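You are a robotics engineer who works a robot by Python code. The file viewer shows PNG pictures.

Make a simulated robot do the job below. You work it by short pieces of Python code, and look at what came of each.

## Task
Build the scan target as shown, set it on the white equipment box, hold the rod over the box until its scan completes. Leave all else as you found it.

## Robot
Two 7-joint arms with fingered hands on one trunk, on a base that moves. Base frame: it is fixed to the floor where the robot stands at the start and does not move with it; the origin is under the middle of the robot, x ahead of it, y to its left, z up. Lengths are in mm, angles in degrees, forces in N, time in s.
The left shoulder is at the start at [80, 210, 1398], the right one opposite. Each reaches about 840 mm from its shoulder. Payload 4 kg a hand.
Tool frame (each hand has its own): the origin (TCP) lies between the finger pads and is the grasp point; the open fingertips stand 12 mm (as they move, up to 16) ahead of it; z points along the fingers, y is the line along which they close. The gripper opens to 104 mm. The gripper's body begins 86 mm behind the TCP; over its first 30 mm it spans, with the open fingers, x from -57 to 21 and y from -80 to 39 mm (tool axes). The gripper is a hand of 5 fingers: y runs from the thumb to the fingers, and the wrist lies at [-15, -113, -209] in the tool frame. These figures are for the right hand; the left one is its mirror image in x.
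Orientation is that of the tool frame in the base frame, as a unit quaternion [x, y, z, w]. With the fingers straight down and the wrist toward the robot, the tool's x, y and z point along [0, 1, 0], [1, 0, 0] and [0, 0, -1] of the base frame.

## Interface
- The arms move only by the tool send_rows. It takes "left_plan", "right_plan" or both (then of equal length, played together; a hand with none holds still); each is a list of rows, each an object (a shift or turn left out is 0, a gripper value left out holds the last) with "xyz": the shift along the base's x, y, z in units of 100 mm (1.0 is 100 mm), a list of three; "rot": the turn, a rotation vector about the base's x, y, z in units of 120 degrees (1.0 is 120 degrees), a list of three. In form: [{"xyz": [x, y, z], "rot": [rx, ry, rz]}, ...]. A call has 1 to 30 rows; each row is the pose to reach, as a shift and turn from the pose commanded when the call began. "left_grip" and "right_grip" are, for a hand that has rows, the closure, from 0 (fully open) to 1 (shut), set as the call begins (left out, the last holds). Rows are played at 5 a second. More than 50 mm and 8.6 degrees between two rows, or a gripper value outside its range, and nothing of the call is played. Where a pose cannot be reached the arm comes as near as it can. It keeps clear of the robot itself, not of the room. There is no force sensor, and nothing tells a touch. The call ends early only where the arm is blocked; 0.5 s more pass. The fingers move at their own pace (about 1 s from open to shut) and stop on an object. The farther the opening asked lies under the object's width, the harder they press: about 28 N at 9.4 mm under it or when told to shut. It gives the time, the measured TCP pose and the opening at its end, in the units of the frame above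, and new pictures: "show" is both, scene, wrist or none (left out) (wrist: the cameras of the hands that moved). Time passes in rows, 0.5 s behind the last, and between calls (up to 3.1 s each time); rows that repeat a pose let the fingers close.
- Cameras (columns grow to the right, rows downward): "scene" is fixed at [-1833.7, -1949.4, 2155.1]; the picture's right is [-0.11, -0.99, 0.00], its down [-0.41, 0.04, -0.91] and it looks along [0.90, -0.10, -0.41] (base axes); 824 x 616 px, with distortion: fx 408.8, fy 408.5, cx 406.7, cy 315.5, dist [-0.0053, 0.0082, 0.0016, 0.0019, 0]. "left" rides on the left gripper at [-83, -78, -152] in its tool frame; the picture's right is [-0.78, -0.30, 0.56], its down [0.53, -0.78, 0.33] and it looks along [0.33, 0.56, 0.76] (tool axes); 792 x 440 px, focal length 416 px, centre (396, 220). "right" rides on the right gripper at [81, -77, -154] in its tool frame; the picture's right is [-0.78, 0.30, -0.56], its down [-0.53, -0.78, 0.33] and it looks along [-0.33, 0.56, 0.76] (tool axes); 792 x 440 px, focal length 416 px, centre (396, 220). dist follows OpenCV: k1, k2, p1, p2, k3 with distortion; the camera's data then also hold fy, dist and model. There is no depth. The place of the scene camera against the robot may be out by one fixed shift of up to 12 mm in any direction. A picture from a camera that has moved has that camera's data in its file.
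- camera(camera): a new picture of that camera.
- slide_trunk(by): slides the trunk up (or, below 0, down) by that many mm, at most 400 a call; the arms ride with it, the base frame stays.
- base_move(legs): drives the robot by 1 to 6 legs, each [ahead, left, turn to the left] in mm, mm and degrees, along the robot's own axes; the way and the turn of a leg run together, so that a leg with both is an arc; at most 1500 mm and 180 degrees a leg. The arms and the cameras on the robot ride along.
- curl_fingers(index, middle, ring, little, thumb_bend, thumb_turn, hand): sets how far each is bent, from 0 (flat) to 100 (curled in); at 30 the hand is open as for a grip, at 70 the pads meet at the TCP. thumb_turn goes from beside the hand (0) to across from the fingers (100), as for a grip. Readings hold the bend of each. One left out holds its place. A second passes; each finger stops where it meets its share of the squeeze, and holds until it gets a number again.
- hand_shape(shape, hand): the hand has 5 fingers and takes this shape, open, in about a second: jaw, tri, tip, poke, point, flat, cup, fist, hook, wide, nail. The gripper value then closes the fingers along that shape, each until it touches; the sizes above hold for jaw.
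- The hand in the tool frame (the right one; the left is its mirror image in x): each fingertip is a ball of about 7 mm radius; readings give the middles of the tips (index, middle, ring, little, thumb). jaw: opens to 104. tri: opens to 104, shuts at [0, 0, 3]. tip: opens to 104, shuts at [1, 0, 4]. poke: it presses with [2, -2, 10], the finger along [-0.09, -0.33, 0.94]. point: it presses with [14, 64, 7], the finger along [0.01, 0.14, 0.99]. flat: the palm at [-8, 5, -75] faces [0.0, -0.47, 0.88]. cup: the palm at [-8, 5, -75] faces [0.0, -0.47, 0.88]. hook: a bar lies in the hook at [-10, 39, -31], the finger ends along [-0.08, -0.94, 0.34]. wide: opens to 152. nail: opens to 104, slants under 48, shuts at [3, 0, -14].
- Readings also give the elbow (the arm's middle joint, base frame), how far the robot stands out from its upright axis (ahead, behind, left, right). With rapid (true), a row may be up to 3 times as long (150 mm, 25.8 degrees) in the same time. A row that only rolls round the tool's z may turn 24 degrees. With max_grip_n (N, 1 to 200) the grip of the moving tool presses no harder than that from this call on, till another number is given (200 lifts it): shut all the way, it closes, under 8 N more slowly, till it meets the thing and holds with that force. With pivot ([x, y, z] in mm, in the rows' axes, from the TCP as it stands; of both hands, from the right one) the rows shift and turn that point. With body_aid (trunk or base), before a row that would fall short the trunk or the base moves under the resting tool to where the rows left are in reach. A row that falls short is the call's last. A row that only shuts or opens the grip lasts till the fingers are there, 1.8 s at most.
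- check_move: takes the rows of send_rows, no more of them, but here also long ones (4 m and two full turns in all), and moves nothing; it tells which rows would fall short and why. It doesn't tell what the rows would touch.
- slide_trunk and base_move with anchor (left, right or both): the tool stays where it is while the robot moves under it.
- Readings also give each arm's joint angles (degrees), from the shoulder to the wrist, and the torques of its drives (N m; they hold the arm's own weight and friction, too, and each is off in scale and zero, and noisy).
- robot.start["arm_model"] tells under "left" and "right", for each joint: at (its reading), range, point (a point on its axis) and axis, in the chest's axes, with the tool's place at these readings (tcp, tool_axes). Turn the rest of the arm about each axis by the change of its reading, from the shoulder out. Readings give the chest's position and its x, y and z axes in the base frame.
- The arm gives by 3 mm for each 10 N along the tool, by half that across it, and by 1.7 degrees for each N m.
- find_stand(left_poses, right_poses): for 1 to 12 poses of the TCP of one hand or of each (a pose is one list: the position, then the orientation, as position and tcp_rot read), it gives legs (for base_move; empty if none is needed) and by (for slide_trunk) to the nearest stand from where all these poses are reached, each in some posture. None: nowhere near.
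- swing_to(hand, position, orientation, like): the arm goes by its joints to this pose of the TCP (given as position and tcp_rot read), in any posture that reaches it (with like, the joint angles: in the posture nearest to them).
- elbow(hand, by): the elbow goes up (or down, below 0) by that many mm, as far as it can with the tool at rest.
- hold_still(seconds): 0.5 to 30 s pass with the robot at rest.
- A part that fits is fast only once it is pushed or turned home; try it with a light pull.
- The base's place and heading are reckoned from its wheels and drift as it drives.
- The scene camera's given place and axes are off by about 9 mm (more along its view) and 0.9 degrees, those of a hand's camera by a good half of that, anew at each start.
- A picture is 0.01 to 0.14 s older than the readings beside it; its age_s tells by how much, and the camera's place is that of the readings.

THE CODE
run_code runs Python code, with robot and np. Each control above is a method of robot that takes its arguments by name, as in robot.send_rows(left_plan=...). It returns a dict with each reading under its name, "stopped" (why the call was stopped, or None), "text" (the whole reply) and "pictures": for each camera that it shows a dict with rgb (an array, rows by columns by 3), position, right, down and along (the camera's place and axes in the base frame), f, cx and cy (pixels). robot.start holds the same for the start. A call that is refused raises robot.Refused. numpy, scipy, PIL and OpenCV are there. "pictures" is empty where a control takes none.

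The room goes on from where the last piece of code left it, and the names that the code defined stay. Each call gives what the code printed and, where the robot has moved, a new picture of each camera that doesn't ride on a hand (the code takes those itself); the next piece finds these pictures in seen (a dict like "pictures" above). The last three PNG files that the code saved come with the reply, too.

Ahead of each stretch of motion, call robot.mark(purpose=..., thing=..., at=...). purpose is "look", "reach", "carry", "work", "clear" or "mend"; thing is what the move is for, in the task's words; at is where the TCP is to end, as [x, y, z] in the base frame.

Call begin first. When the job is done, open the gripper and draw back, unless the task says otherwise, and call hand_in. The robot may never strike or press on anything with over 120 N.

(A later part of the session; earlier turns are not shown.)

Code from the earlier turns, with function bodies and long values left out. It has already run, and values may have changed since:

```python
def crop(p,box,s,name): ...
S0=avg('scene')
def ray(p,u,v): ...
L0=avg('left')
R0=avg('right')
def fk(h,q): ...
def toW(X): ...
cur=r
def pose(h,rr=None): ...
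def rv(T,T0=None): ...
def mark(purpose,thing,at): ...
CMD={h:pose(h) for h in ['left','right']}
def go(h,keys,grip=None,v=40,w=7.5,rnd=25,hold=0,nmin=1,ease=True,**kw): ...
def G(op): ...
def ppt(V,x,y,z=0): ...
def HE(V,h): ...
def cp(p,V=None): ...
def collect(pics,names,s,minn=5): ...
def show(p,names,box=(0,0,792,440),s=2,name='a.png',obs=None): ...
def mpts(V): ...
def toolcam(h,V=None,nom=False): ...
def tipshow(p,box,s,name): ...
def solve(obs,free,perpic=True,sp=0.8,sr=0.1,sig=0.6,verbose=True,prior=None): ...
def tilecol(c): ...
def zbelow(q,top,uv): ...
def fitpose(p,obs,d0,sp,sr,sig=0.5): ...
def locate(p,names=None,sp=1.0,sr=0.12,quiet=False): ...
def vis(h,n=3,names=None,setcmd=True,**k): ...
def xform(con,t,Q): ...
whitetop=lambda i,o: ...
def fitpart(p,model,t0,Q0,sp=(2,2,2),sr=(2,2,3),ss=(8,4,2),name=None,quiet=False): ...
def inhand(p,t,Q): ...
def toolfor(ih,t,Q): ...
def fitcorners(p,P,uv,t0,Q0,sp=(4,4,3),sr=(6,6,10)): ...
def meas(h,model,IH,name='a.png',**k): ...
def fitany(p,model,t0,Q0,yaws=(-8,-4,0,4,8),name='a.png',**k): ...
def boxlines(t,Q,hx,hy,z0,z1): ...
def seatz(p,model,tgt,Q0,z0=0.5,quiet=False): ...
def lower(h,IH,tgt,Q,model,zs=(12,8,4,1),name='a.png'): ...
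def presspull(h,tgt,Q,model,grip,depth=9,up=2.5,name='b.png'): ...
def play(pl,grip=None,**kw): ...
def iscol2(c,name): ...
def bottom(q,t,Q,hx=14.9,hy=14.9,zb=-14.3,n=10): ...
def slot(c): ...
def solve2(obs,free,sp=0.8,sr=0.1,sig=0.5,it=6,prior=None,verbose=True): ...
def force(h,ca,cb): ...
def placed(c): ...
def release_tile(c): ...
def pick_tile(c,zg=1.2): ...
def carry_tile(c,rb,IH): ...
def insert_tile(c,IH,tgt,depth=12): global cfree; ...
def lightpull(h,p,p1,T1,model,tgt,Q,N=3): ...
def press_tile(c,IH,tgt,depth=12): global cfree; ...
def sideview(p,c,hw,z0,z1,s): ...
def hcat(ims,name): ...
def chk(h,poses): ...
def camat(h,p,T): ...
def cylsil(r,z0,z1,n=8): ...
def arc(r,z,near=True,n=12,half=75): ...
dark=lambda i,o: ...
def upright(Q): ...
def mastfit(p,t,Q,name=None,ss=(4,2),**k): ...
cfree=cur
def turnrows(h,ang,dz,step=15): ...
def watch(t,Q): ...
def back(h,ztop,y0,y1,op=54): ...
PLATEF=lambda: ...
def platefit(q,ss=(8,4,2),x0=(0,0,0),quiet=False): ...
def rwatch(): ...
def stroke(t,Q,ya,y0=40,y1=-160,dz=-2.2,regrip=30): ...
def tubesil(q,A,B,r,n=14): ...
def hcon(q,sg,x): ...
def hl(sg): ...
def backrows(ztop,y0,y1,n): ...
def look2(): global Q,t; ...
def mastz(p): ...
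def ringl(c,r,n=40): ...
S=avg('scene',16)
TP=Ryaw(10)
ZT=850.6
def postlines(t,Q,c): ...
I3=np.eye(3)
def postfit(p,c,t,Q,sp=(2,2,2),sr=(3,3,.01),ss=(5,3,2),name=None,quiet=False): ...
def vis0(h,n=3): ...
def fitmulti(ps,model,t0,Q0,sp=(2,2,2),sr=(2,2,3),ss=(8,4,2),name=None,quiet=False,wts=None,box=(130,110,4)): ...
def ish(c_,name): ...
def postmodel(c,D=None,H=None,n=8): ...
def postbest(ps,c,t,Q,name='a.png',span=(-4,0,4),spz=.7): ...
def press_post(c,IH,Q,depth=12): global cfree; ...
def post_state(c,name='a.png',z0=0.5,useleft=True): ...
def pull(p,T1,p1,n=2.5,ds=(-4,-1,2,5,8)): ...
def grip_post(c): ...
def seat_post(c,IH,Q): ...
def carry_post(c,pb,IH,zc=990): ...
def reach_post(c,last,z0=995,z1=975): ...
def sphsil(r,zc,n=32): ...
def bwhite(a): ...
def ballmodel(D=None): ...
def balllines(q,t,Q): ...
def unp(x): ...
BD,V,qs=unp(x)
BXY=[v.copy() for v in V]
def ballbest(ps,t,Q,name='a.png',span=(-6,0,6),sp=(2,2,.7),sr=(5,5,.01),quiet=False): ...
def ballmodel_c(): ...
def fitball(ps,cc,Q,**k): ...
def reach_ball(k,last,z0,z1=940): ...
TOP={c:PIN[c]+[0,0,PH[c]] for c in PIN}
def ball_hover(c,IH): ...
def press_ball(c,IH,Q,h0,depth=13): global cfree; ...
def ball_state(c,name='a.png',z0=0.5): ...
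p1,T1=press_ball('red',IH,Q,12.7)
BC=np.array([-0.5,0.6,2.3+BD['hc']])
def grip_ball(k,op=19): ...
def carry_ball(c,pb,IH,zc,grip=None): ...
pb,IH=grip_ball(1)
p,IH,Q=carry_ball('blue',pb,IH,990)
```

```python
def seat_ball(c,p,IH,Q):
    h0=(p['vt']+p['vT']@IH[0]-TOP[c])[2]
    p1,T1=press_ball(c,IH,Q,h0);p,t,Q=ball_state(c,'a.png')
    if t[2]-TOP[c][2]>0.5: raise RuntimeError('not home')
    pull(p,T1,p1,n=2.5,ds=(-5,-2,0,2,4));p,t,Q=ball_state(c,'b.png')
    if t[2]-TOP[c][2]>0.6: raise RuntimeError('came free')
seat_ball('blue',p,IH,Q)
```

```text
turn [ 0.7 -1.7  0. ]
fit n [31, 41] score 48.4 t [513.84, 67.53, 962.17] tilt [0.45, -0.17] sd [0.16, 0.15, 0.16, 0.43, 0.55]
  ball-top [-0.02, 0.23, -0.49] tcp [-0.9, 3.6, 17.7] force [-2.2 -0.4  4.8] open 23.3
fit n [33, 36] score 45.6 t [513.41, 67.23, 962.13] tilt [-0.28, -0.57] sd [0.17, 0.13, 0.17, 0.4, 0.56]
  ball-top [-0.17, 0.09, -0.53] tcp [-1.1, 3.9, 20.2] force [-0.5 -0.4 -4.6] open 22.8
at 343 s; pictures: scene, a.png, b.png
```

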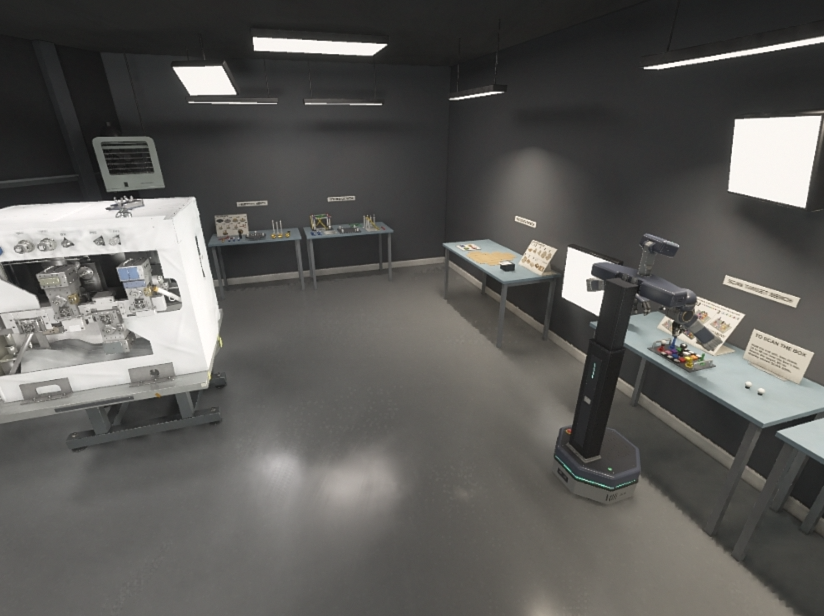

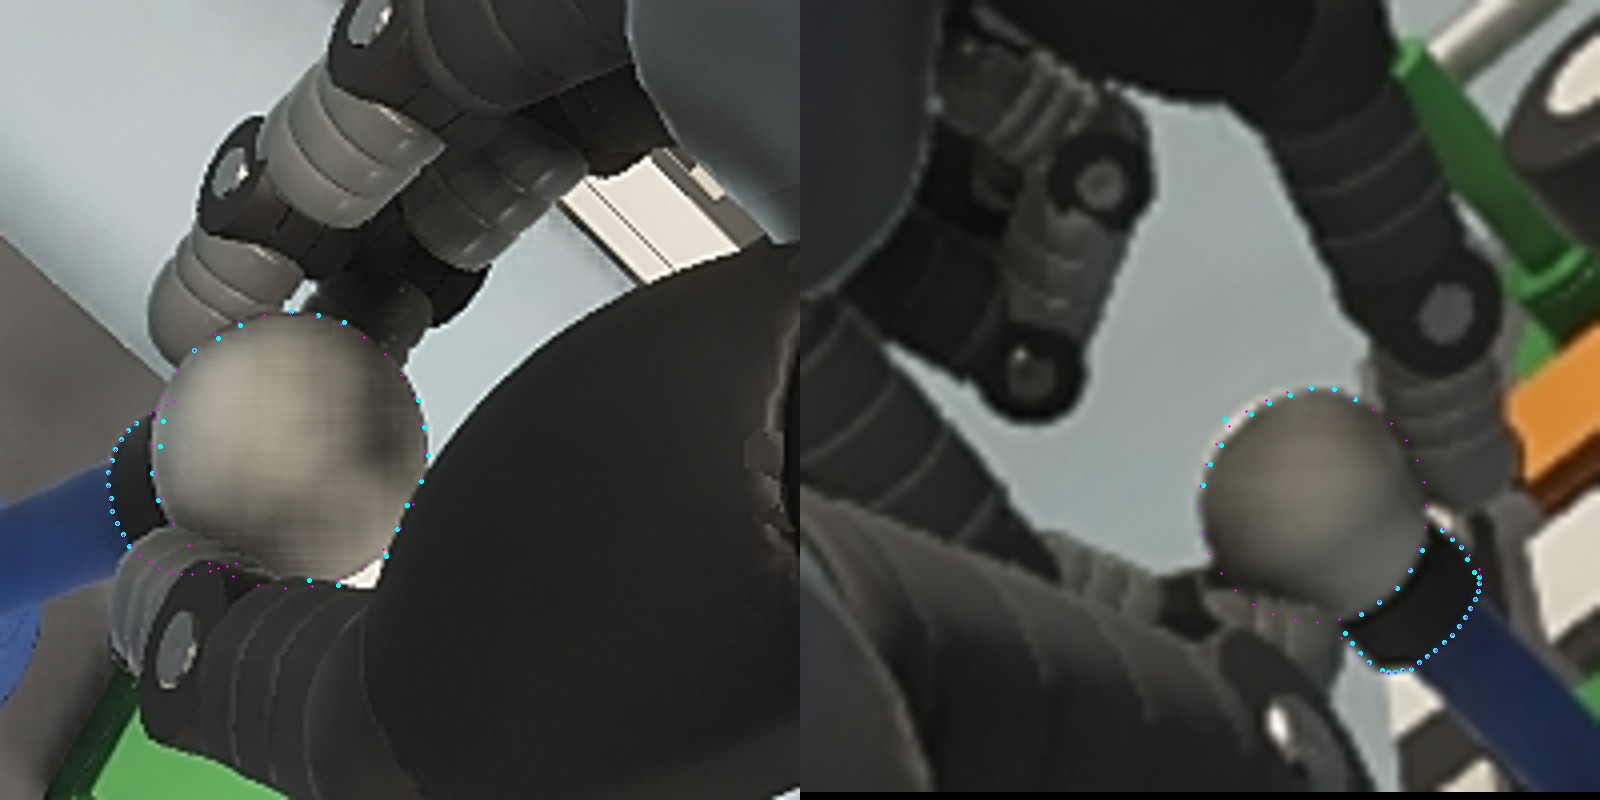

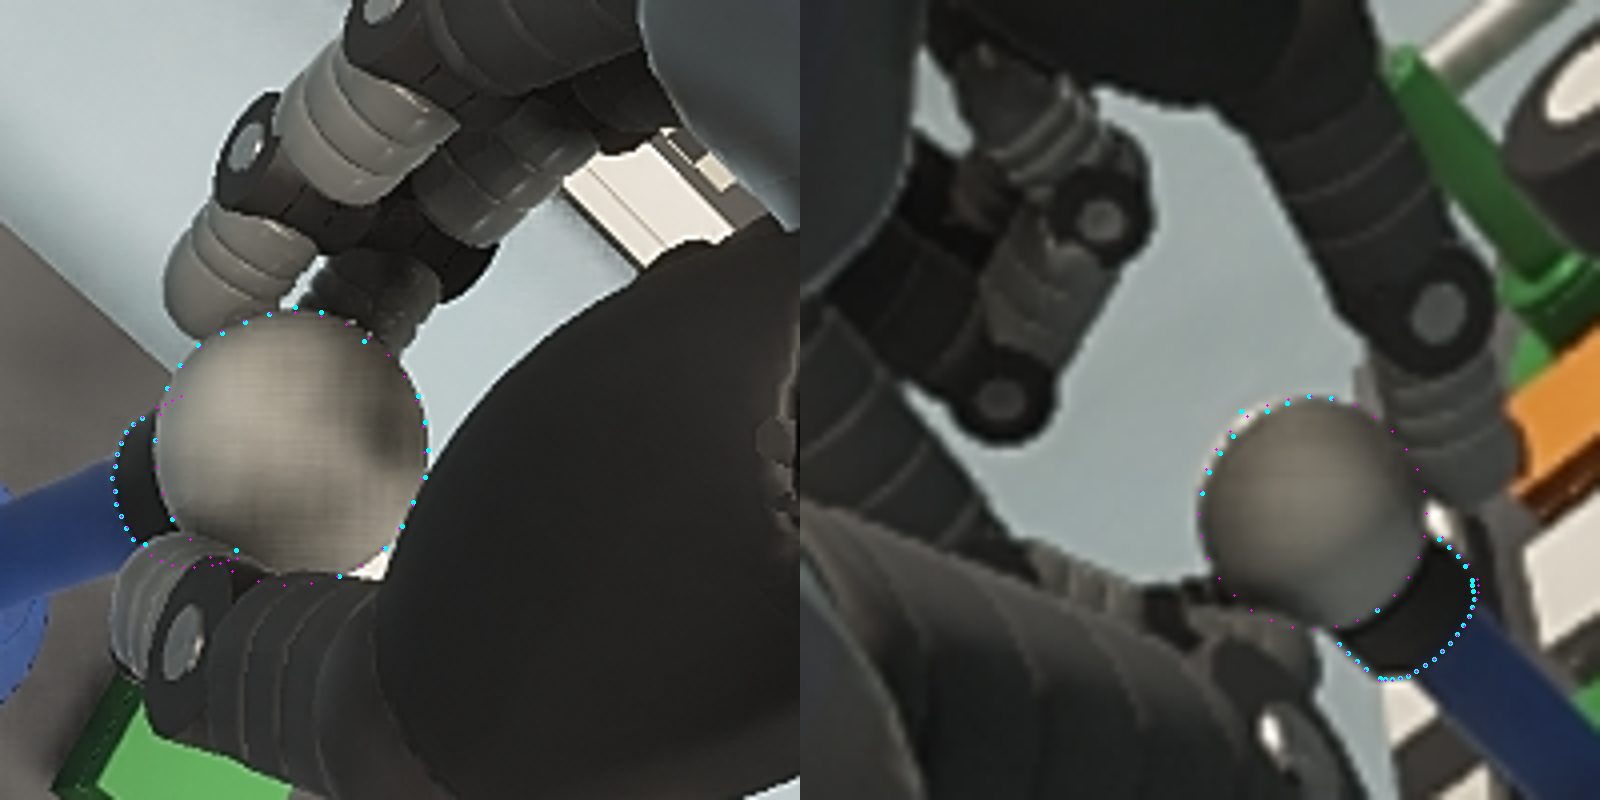

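```python
BC=np.array([-0.5,0.6,3.6+BD['hc']])
reach_ball(2,'white ball',1012,945);pb,IH=grip_ball(2,18);p,IH,Q=carry_ball('yellow',pb,IH,965)
```

```text
fit n [49] score 41.3 t [516.82, -390.61, 873.56] tilt [-0.05, -0.02] sd [0.2, 0.15, 0.35, 0.18, 0.18]
off [ 1.1 -0.8 -1.2]
[(33, [-0.5, 1.7]), (33, [-0.7, 1.6]), (33, [-0.7, 1.7]), (33, [-0.7, 1.7]), (33, [-0.7, 1.6])]
fit n [38] score 32.5 t [516.16, -391.02, 874.69] tilt [-0.78, 1.72] sd [0.29, 0.18, 0.44, 0.39, 0.53]
picked [-1.6  0.2 26.4] 22.8 [[9.7, 18.3, 2.9], [-8.7, 18.6, 3.6], [-25.2, -6.8, -60.6], [-36.0, -8.6, -66.1], [0.4, -16.0, 2.1]]
loc right n 373 med 0.14 d [0.11, 0.23, 1.63, -0.06, 0.03, -0.05] sd [0.17, 0.22, 0.17] tcp [ 419.  -125.6  956.3] rot [1.83, 0.58, 9.98] cmd- [-0.1 -0.5  0.3]
[(59, [0.2, -0.5]), (59, [0.1, -0.6]), (58, [0.3, -0.6]), (58, [0.1, -0.5]), (58, [0.3, -0.4])]
fit n [41, 38] score 58.0 t [419.37, -127.37, 949.06] tilt [0.31, -0.58] sd [0.14, 0.11, 0.17, 0.41, 0.47]
in hand [-2.5  0.2 29.7] err [ 0.1 -0.4 16.4] 22.3
post at [-1.2  0.8 -0. ]
at 352 s; pictures: scene, c.png, a.png
```

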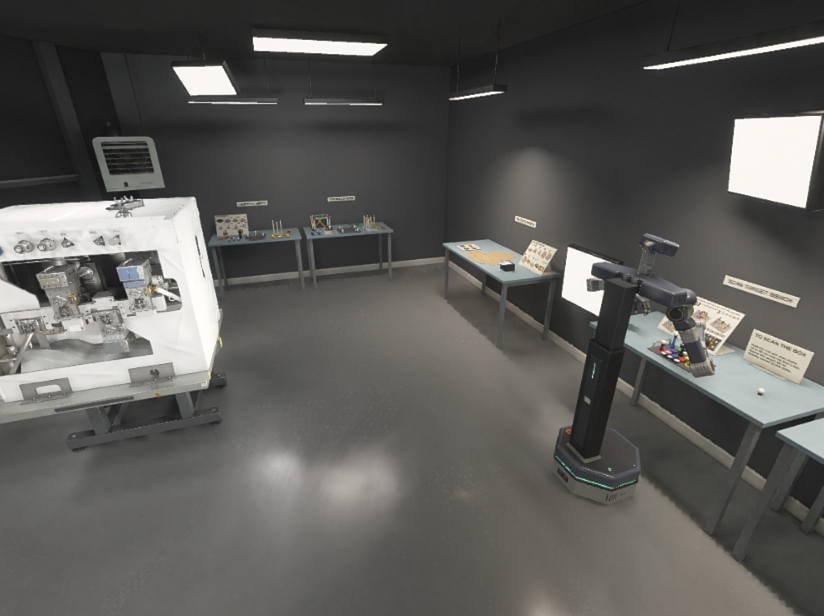

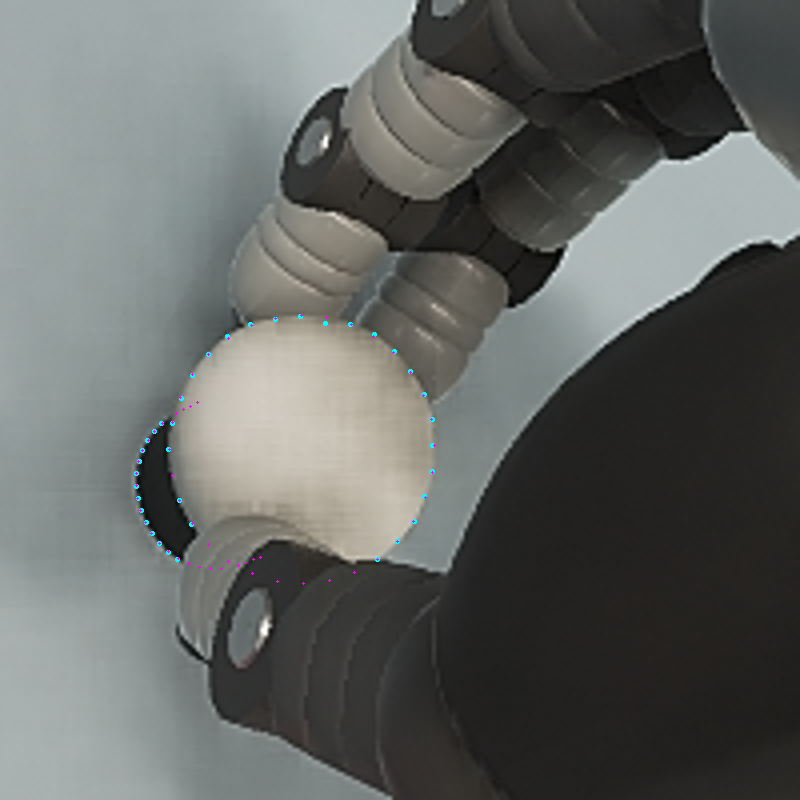

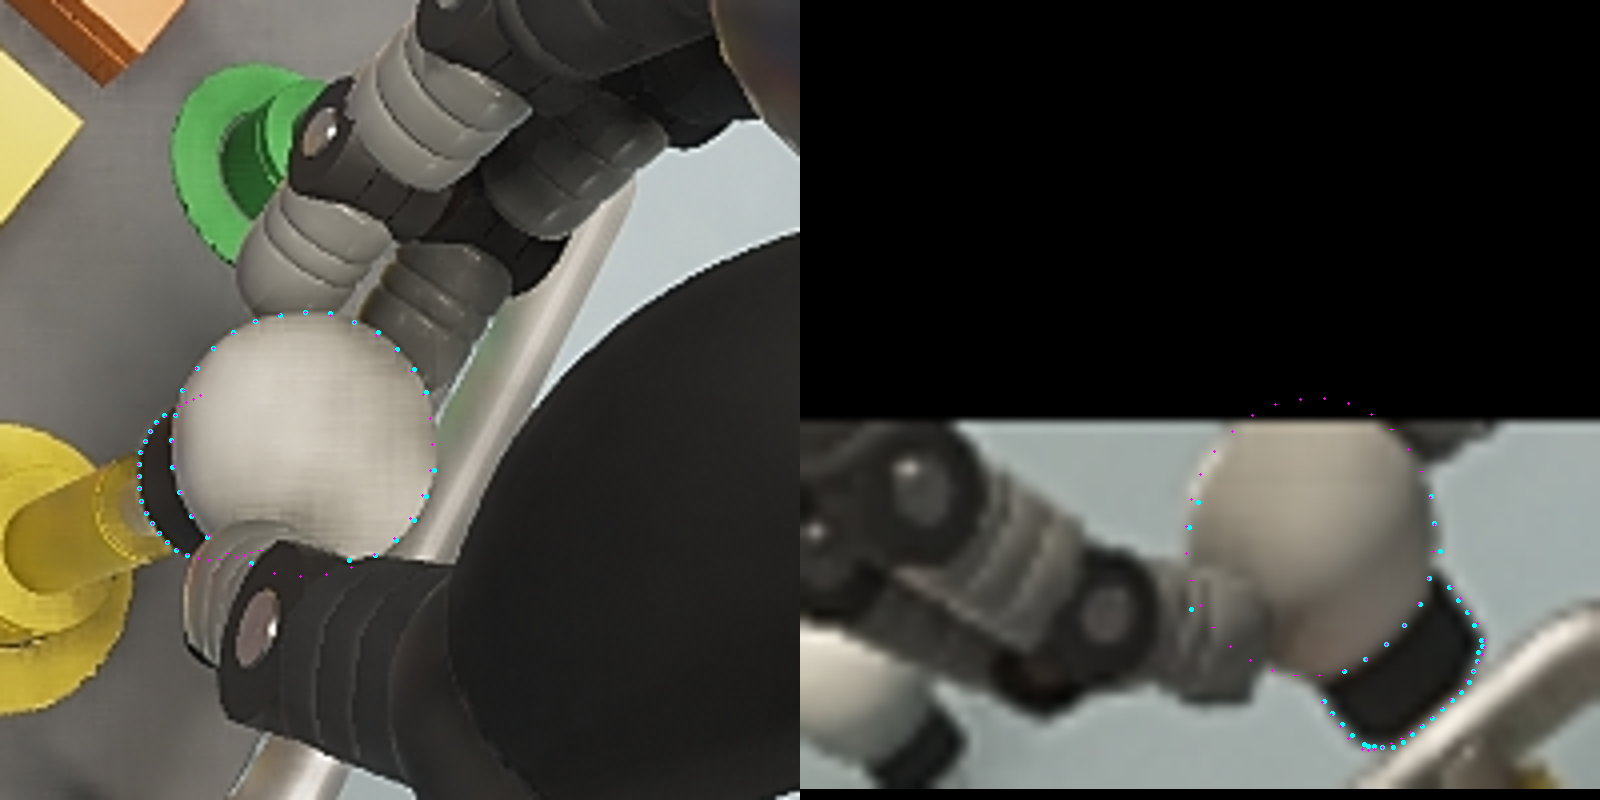

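```python
seat_ball('yellow',p,IH,Q)
reach_ball(3,'white ball',980,935);pb,IH=grip_ball(3,18);p,IH,Q=carry_ball('green',pb,IH,965)
```

```text
turn [-0.6 -0.3 -0. ]
fit n [40, 46] score 61.4 t [419.45, -126.81, 932.01] tilt [0.92, -0.25] sd [0.12, 0.11, 0.16, 0.39, 0.44]
  ball-top [-0.08, 0.06, -0.65] tcp [-0.4, 2.0, 26.7] force [-1.9 -1.5 23. ] open 24.4
fit n [42, 45] score 61.7 t [419.12, -126.82, 932.19] tilt [0.31, -0.42] sd [0.12, 0.1, 0.15, 0.38, 0.42]
  ball-top [-0.18, 0.12, -0.47] tcp [-0.9, 1.9, 30.2] force [ 0.8 -1.1  0.1] open 23.1
fit n [48] score 40.8 t [515.27, -455.03, 874.61] tilt [-0.02, -0.05] sd [0.21, 0.14, 0.35, 0.17, 0.18]
off [ 2.  -0.2 -2.9]
[(35, [-0.5, 0.3]), (35, [-0.4, 0.4]), (35, [-0.4, 0.3]), (35, [-0.4, 0.3]), (35, [-0.4, 0.3])]
fit n [40] score 34.8 t [513.45, -455.41, 874.61] tilt [-0.45, 0.34] sd [0.27, 0.18, 0.42, 0.38, 0.47]
picked [-1.  -0.9 27. ] 20.9 [[9.0, 15.6, 3.1], [-8.4, 17.4, 3.7], [-24.3, -6.4, -62.3], [-36.6, -8.3, -67.1], [0.2, -17.3, 2.4]]
loc right n 235 med 0.16 d [-0.04, 0.06, 0.73, -0.07, 0.01, -0.04] sd [0.35, 0.29, 0.2] tcp [ 511.6 -129.5  971. ] rot [0.42, 0.17, 10.18] cmd- [-1.5  1.7  1.1]
[(66, [1.5, -0.4]), (65, [1.6, -0.5]), (65, [1.4, -0.5]), (64, [1.3, -0.5]), (63, [1.2, -0.6])]
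fit n [39, 51] score 64.5 t [511.11, -131.25, 963.72] tilt [1.59, -0.54] sd [0.14, 0.12, 0.15, 0.42, 0.54]
in hand [-1.5 -1.3 29.8] err [ 1.2 -2.3 16.1] 20.4
post at [-0.4  0.4 -0. ]
at 366 s; pictures: scene, b.png, c.png, a.png
```

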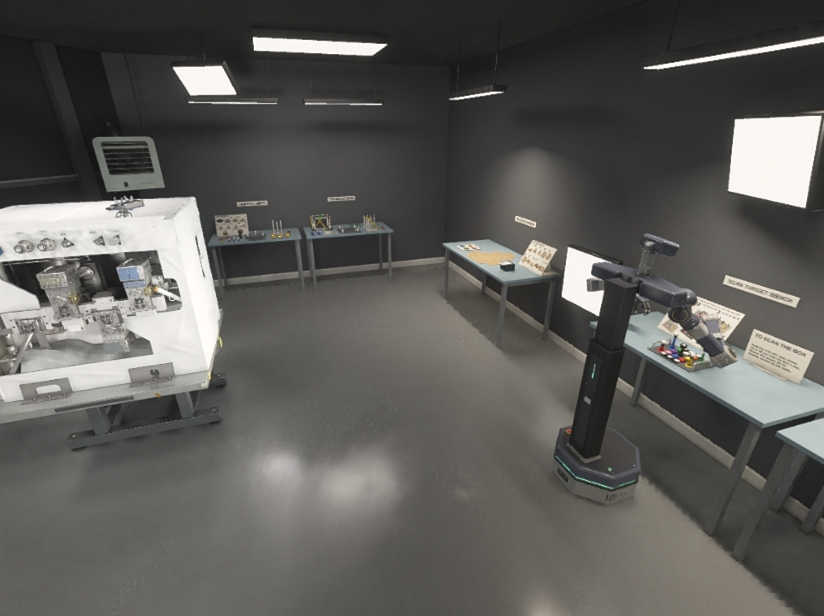

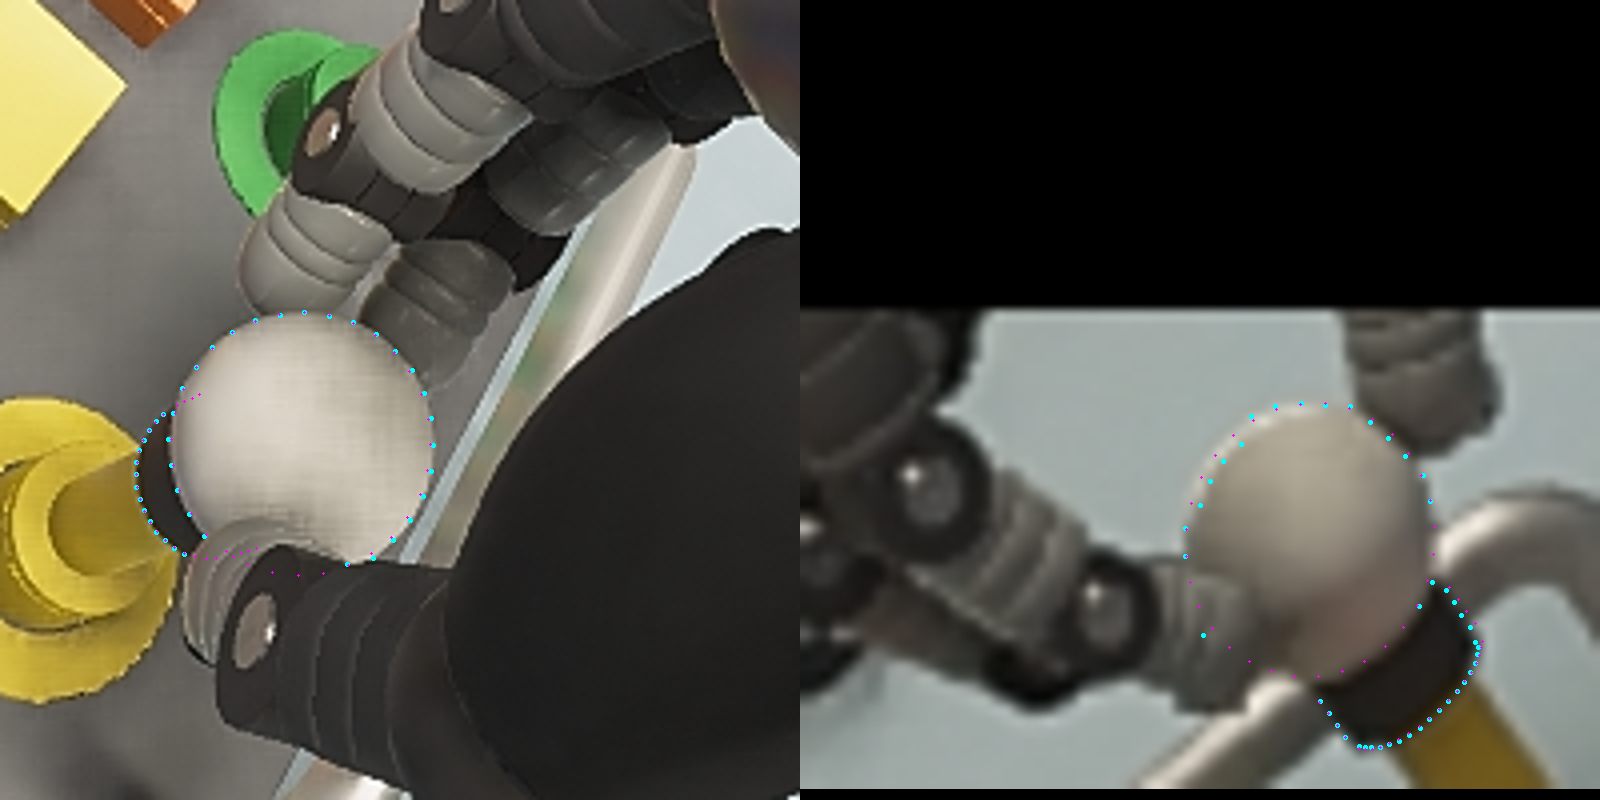

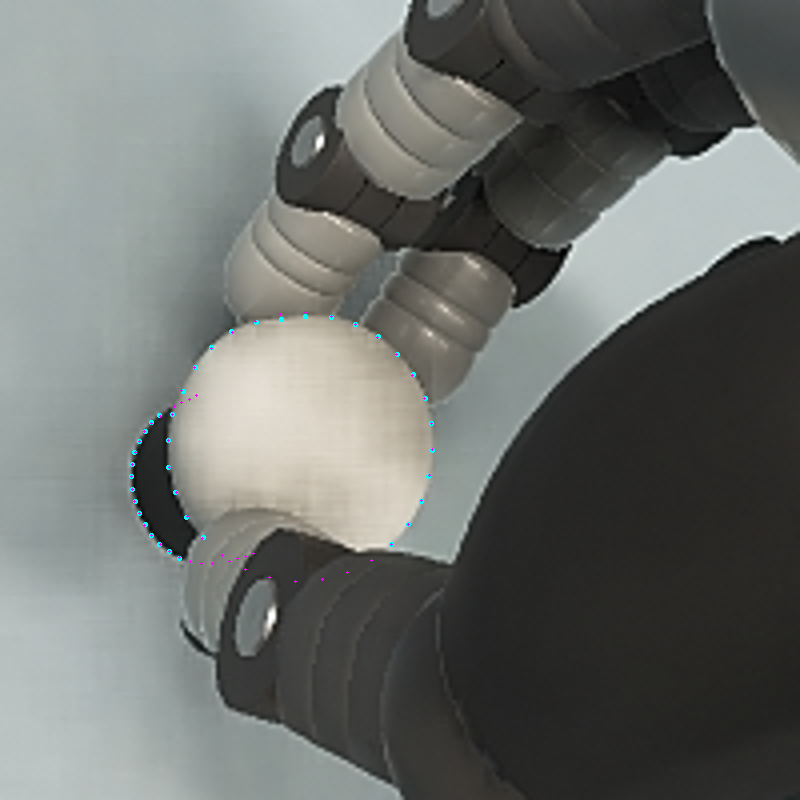

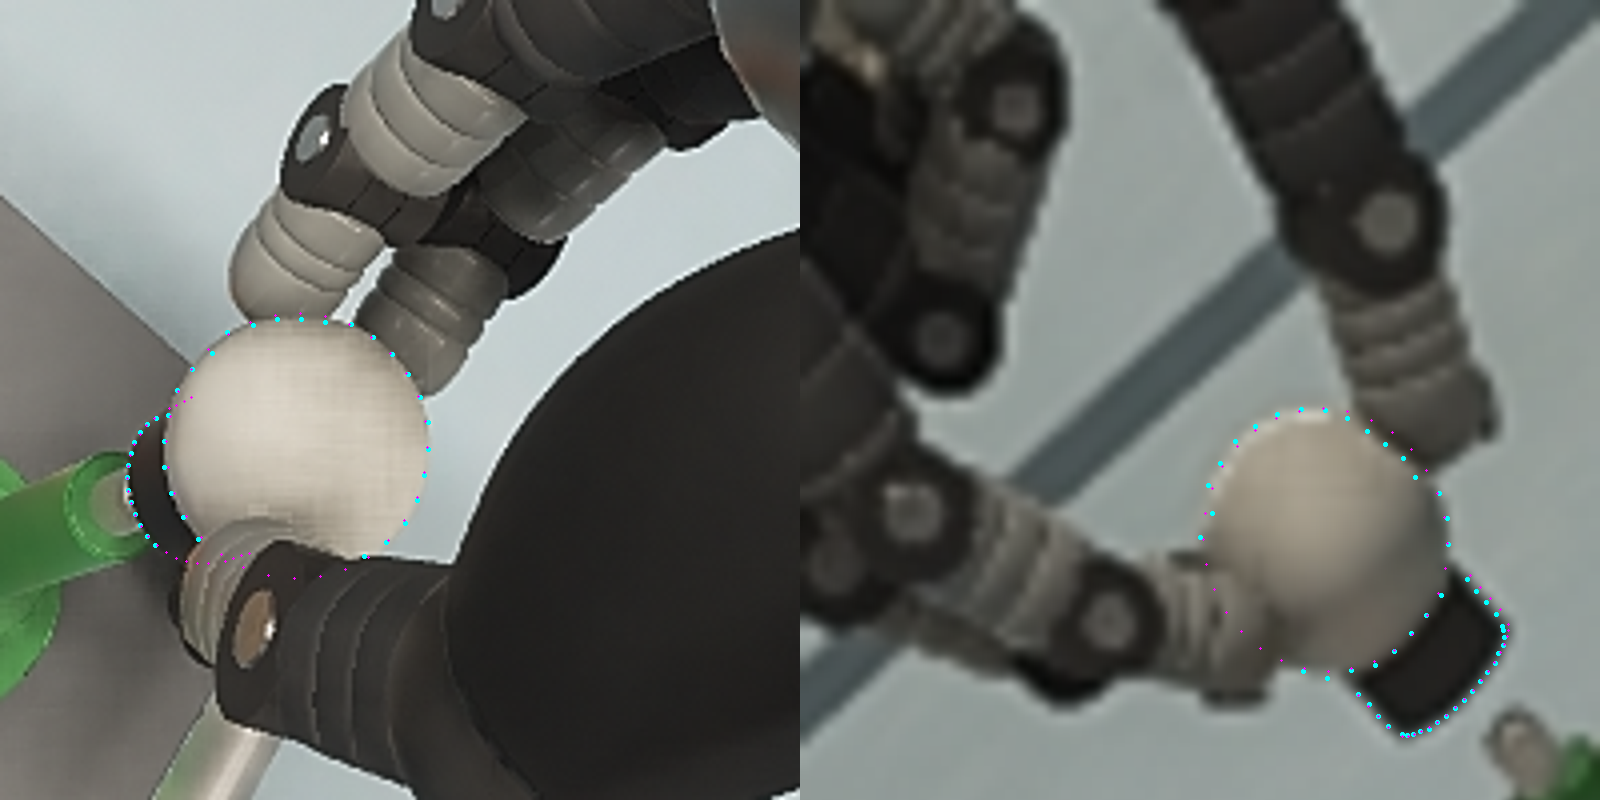

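```python
seat_ball('green',p,IH,Q)
```

```text
turn [-0.5 -1.6  0. ]
fit n [42, 46] score 61.6 t [509.01, -128.59, 947.4] tilt [0.43, -0.38] sd [0.15, 0.12, 0.17, 0.38, 0.46]
  ball-top [-0.44, 0.35, -0.26] tcp [-0.3, 2.4, 27.6] force [ 1.6 -1.4 18.7] open 22.4
fit n [42, 51] score 67.4 t [509.04, -128.68, 947.27] tilt [0.35, -0.16] sd [0.13, 0.11, 0.16, 0.37, 0.42]
  ball-top [-0.39, 0.17, -0.39] tcp [-1.0, 2.2, 33.0] force [ 1.9 -0.3 -1.3] open 22.4
at 370 s; pictures: scene, a.png, b.png
```

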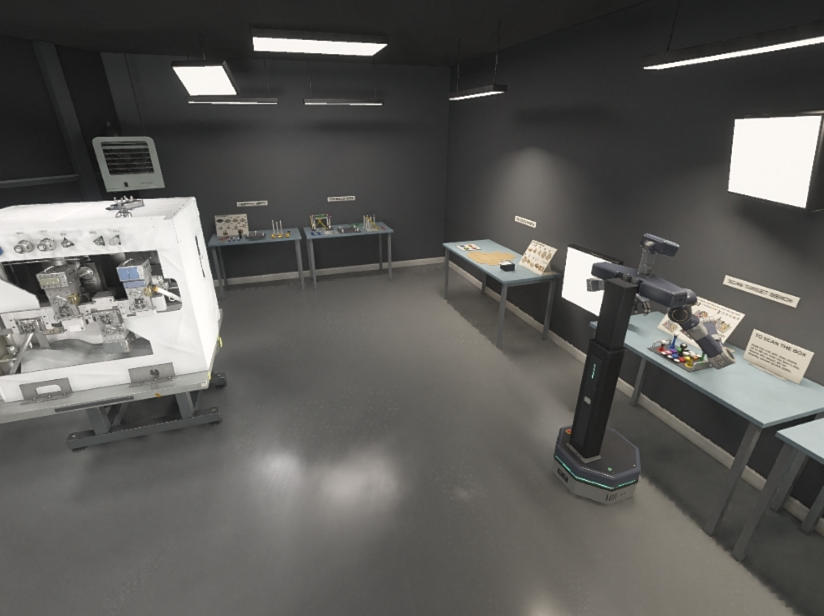

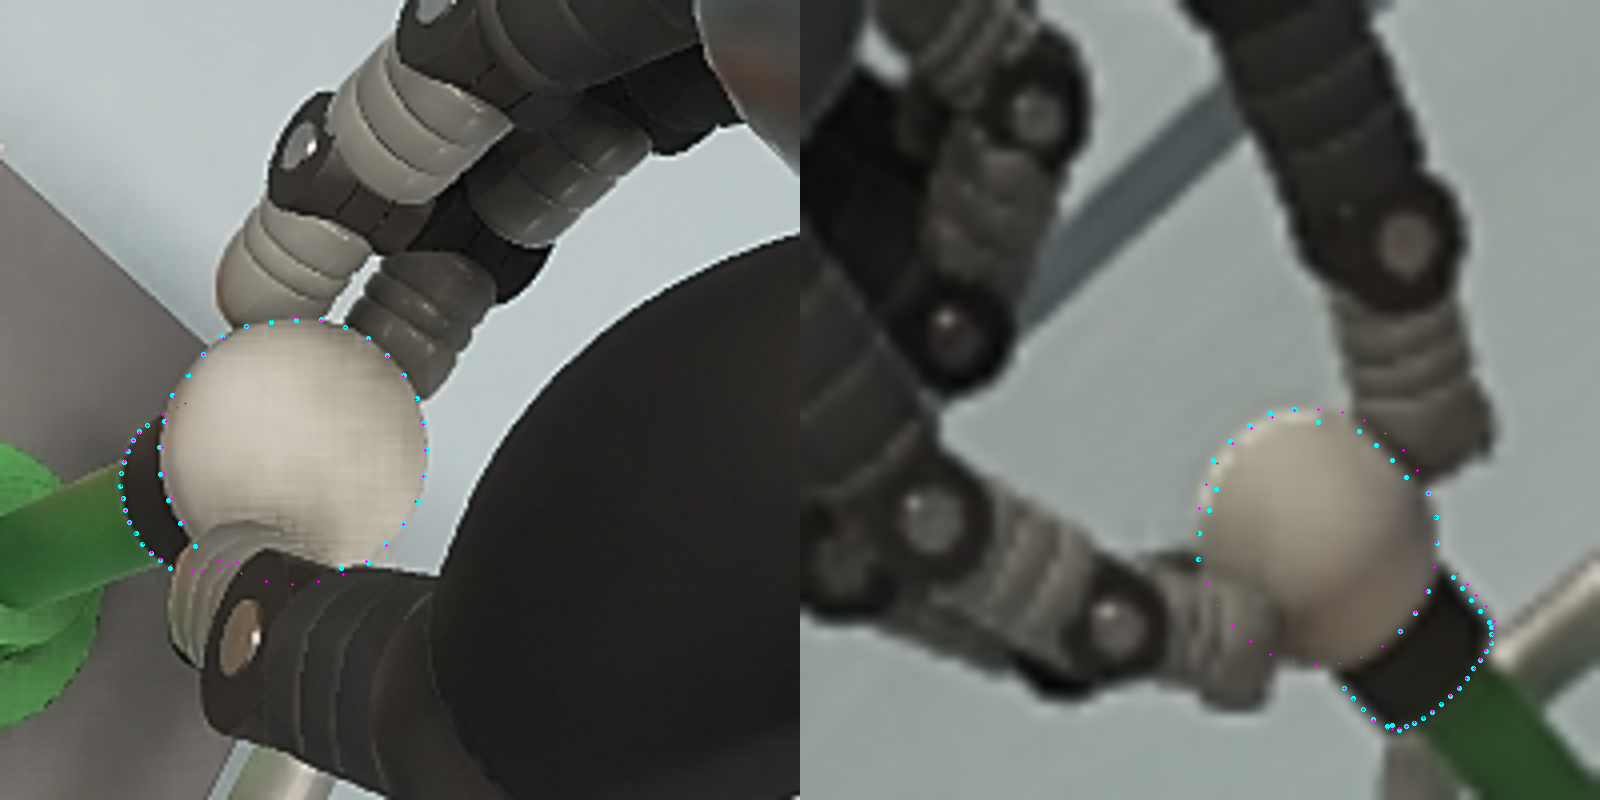

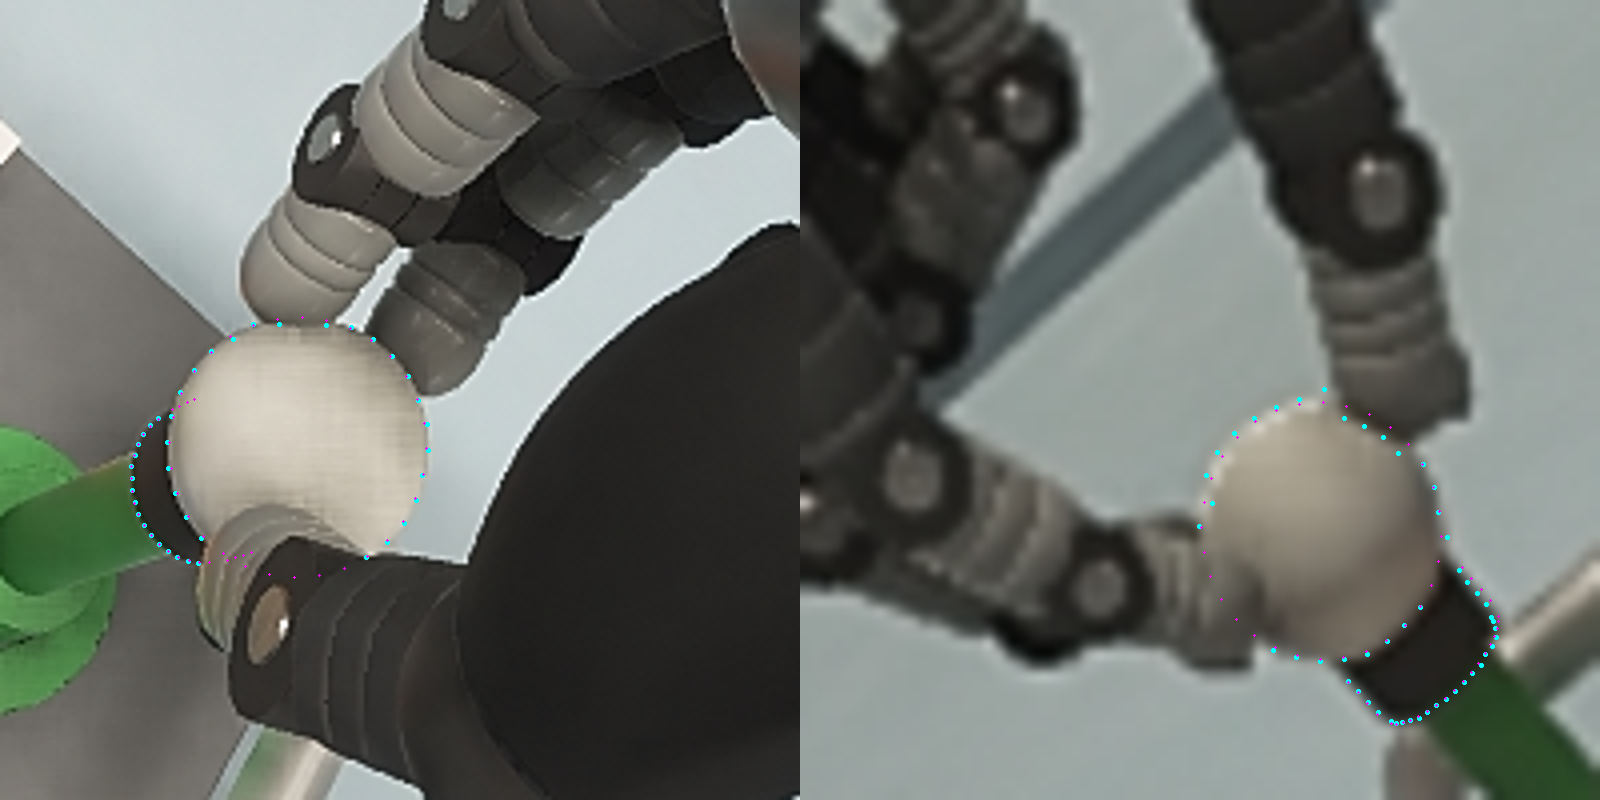

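```python
crop(L0,(0,0,792,440),1.8,'a.png');crop(R0,(0,0,792,440),1.8,'b.png');crop(S0,(0,150,412,616),3,'c.png')
for n,p_ in [('L0',L0),('R0',R0)]: print(n,np.round(p_['position']),np.round(p_['along'],2),np.round(p_['right'],2))
```

```text
L0 [ 328.   46. 1557.] [ 0.6  0.3 -0.8] [-0.3 -0.8 -0.6]
R0 [ 433. -254. 1488.] [ 0.6 -0.3 -0.8] [ 0.3 -0.8  0.6]
at 370 s; pictures: a.png, b.png, c.png
```

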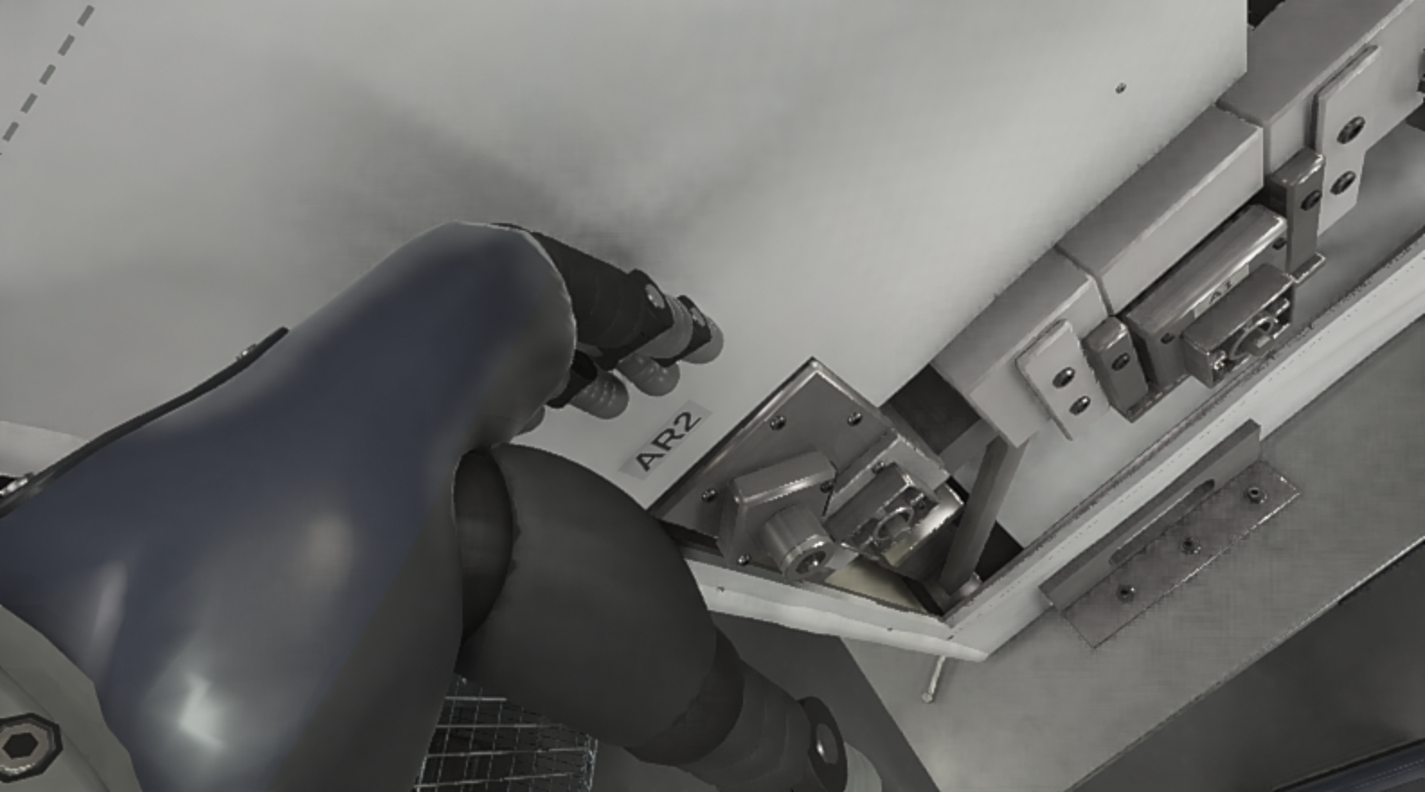

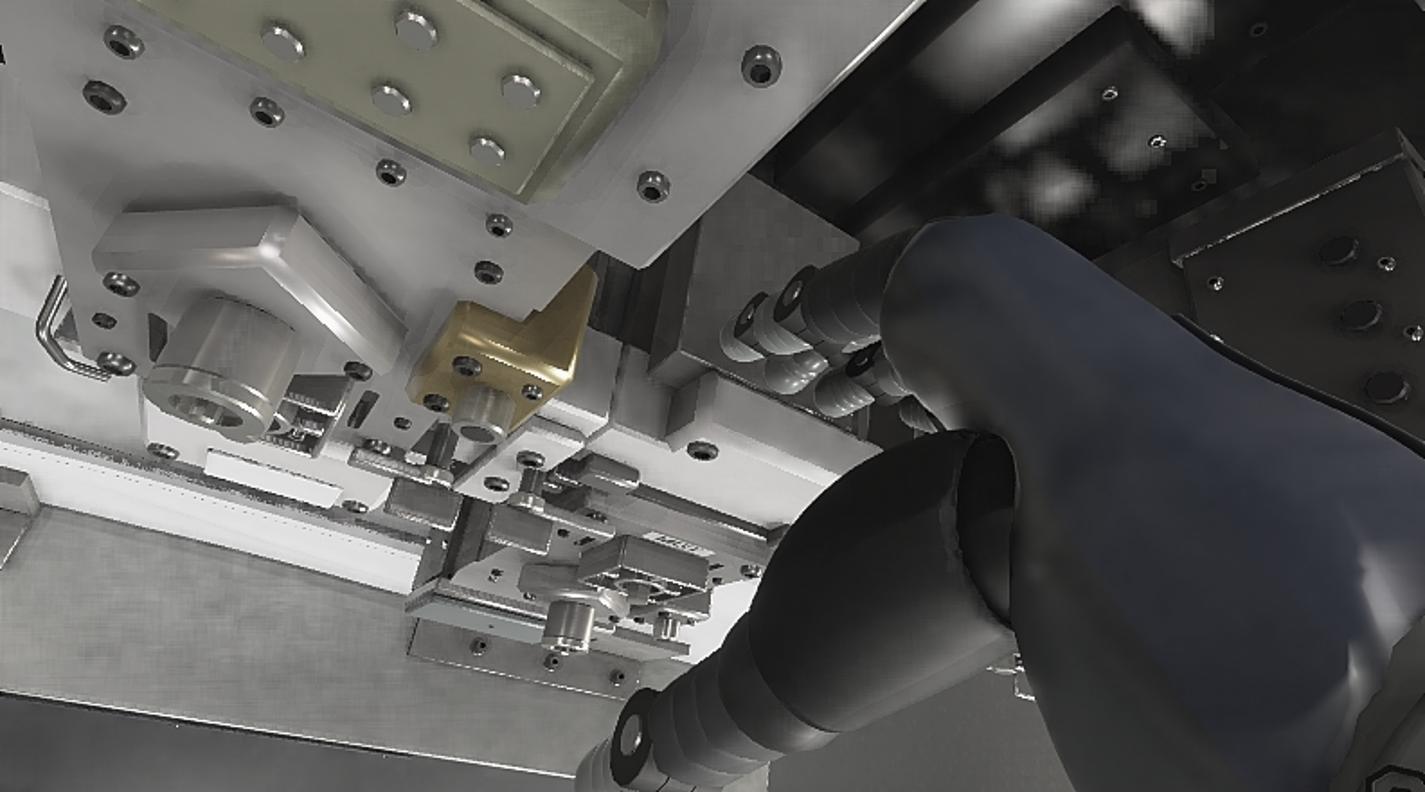

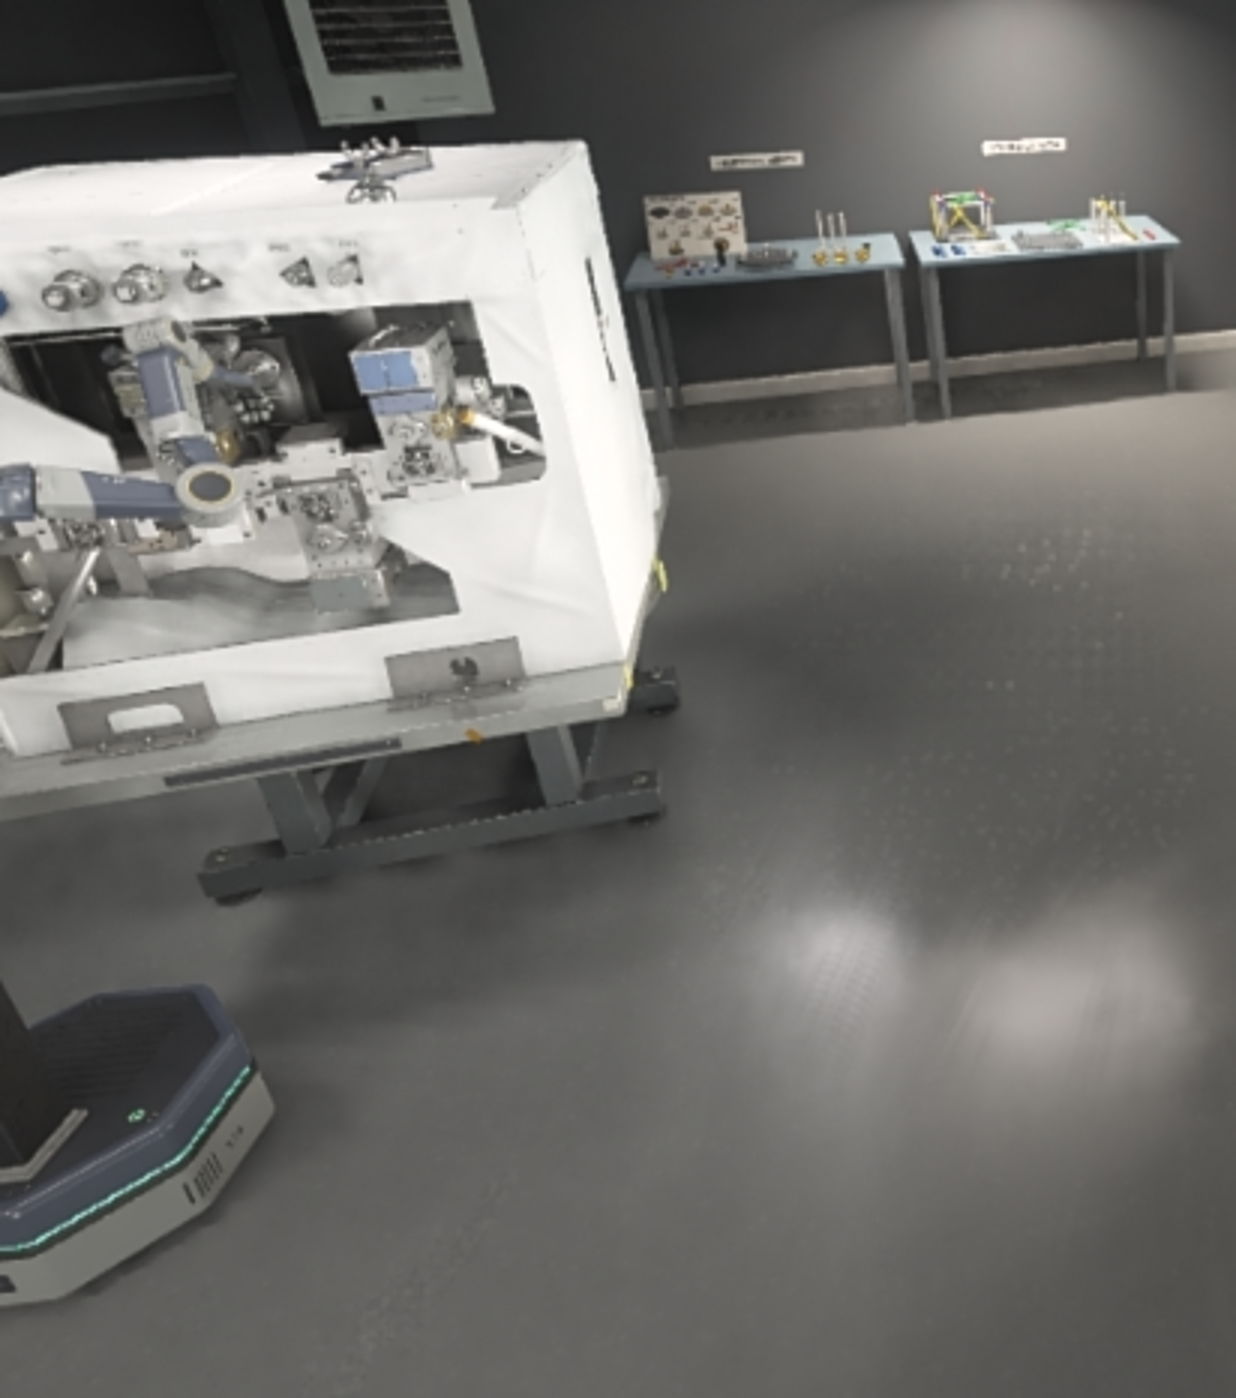

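```python
o,d=ray(S,173,218);s=(540-0.21*o[1]-o[0])/(d[0]+0.21*d[1]);print('module top corner',o+s*d)
ch=toW(np.array(cur['chest position']))
for h in ('left','right'):
    pp,TT,pts,_=fk(h,cur[h+'_joint angles']);print(h,pp+ch,pose(h)[0],rv(TT,pose(h)[1]),(pts+ch).round().tolist(),cur[h+'_joint angles'])
print(cur['stands out'],cur['trunk travel left (down, up)'])
from matplotlib.path import Path as _P
```

```text
module top corner [ 716.7 -841.5 1686.4]
left [ 469.9  310.6 1013.5] [ 470.2  312.5 1010.8] [-0.1 -0.2 -0.4] [[80.0, 214.0, 1369.0], [80.0, 214.0, 1299.0], [116.0, 291.0, 1269.0], [180.0, 478.0, 1196.0], [277.0, 464.0, 1197.0], [481.0, 475.0, 1186.0], [482.0, 420.0, 1143.0]] [65.3, 70.4, -83.6, 62.7, 121.9, -89.3, -94.1]
right [ 505.5 -128.5  960.3] [ 507.7 -127.6  956.6] [-0.1 -0.3 -0.2] [[80.0, -206.0, 1369.0], [80.0, -206.0, 1299.0], [123.0, -258.0, 1239.0], [208.0, -390.0, 1098.0], [258.0, -311.0, 1129.0], [391.0, -161.0, 1167.0], [434.0, -155.0, 1112.0]] [50.0, 48.1, -87.5, 103.3, 24.8, -71.0, 40.0]
[566.0, 270.0, 541.0, 468.0] [-673.0, 167.0]
Traceback (most recent call last):
  File "code116", line 7, in <module>
    from matplotlib.path import Path as _P
ModuleNotFoundError: No module named 'matplotlib'
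at 370 s; pictures: none, as the robot has not moved
```

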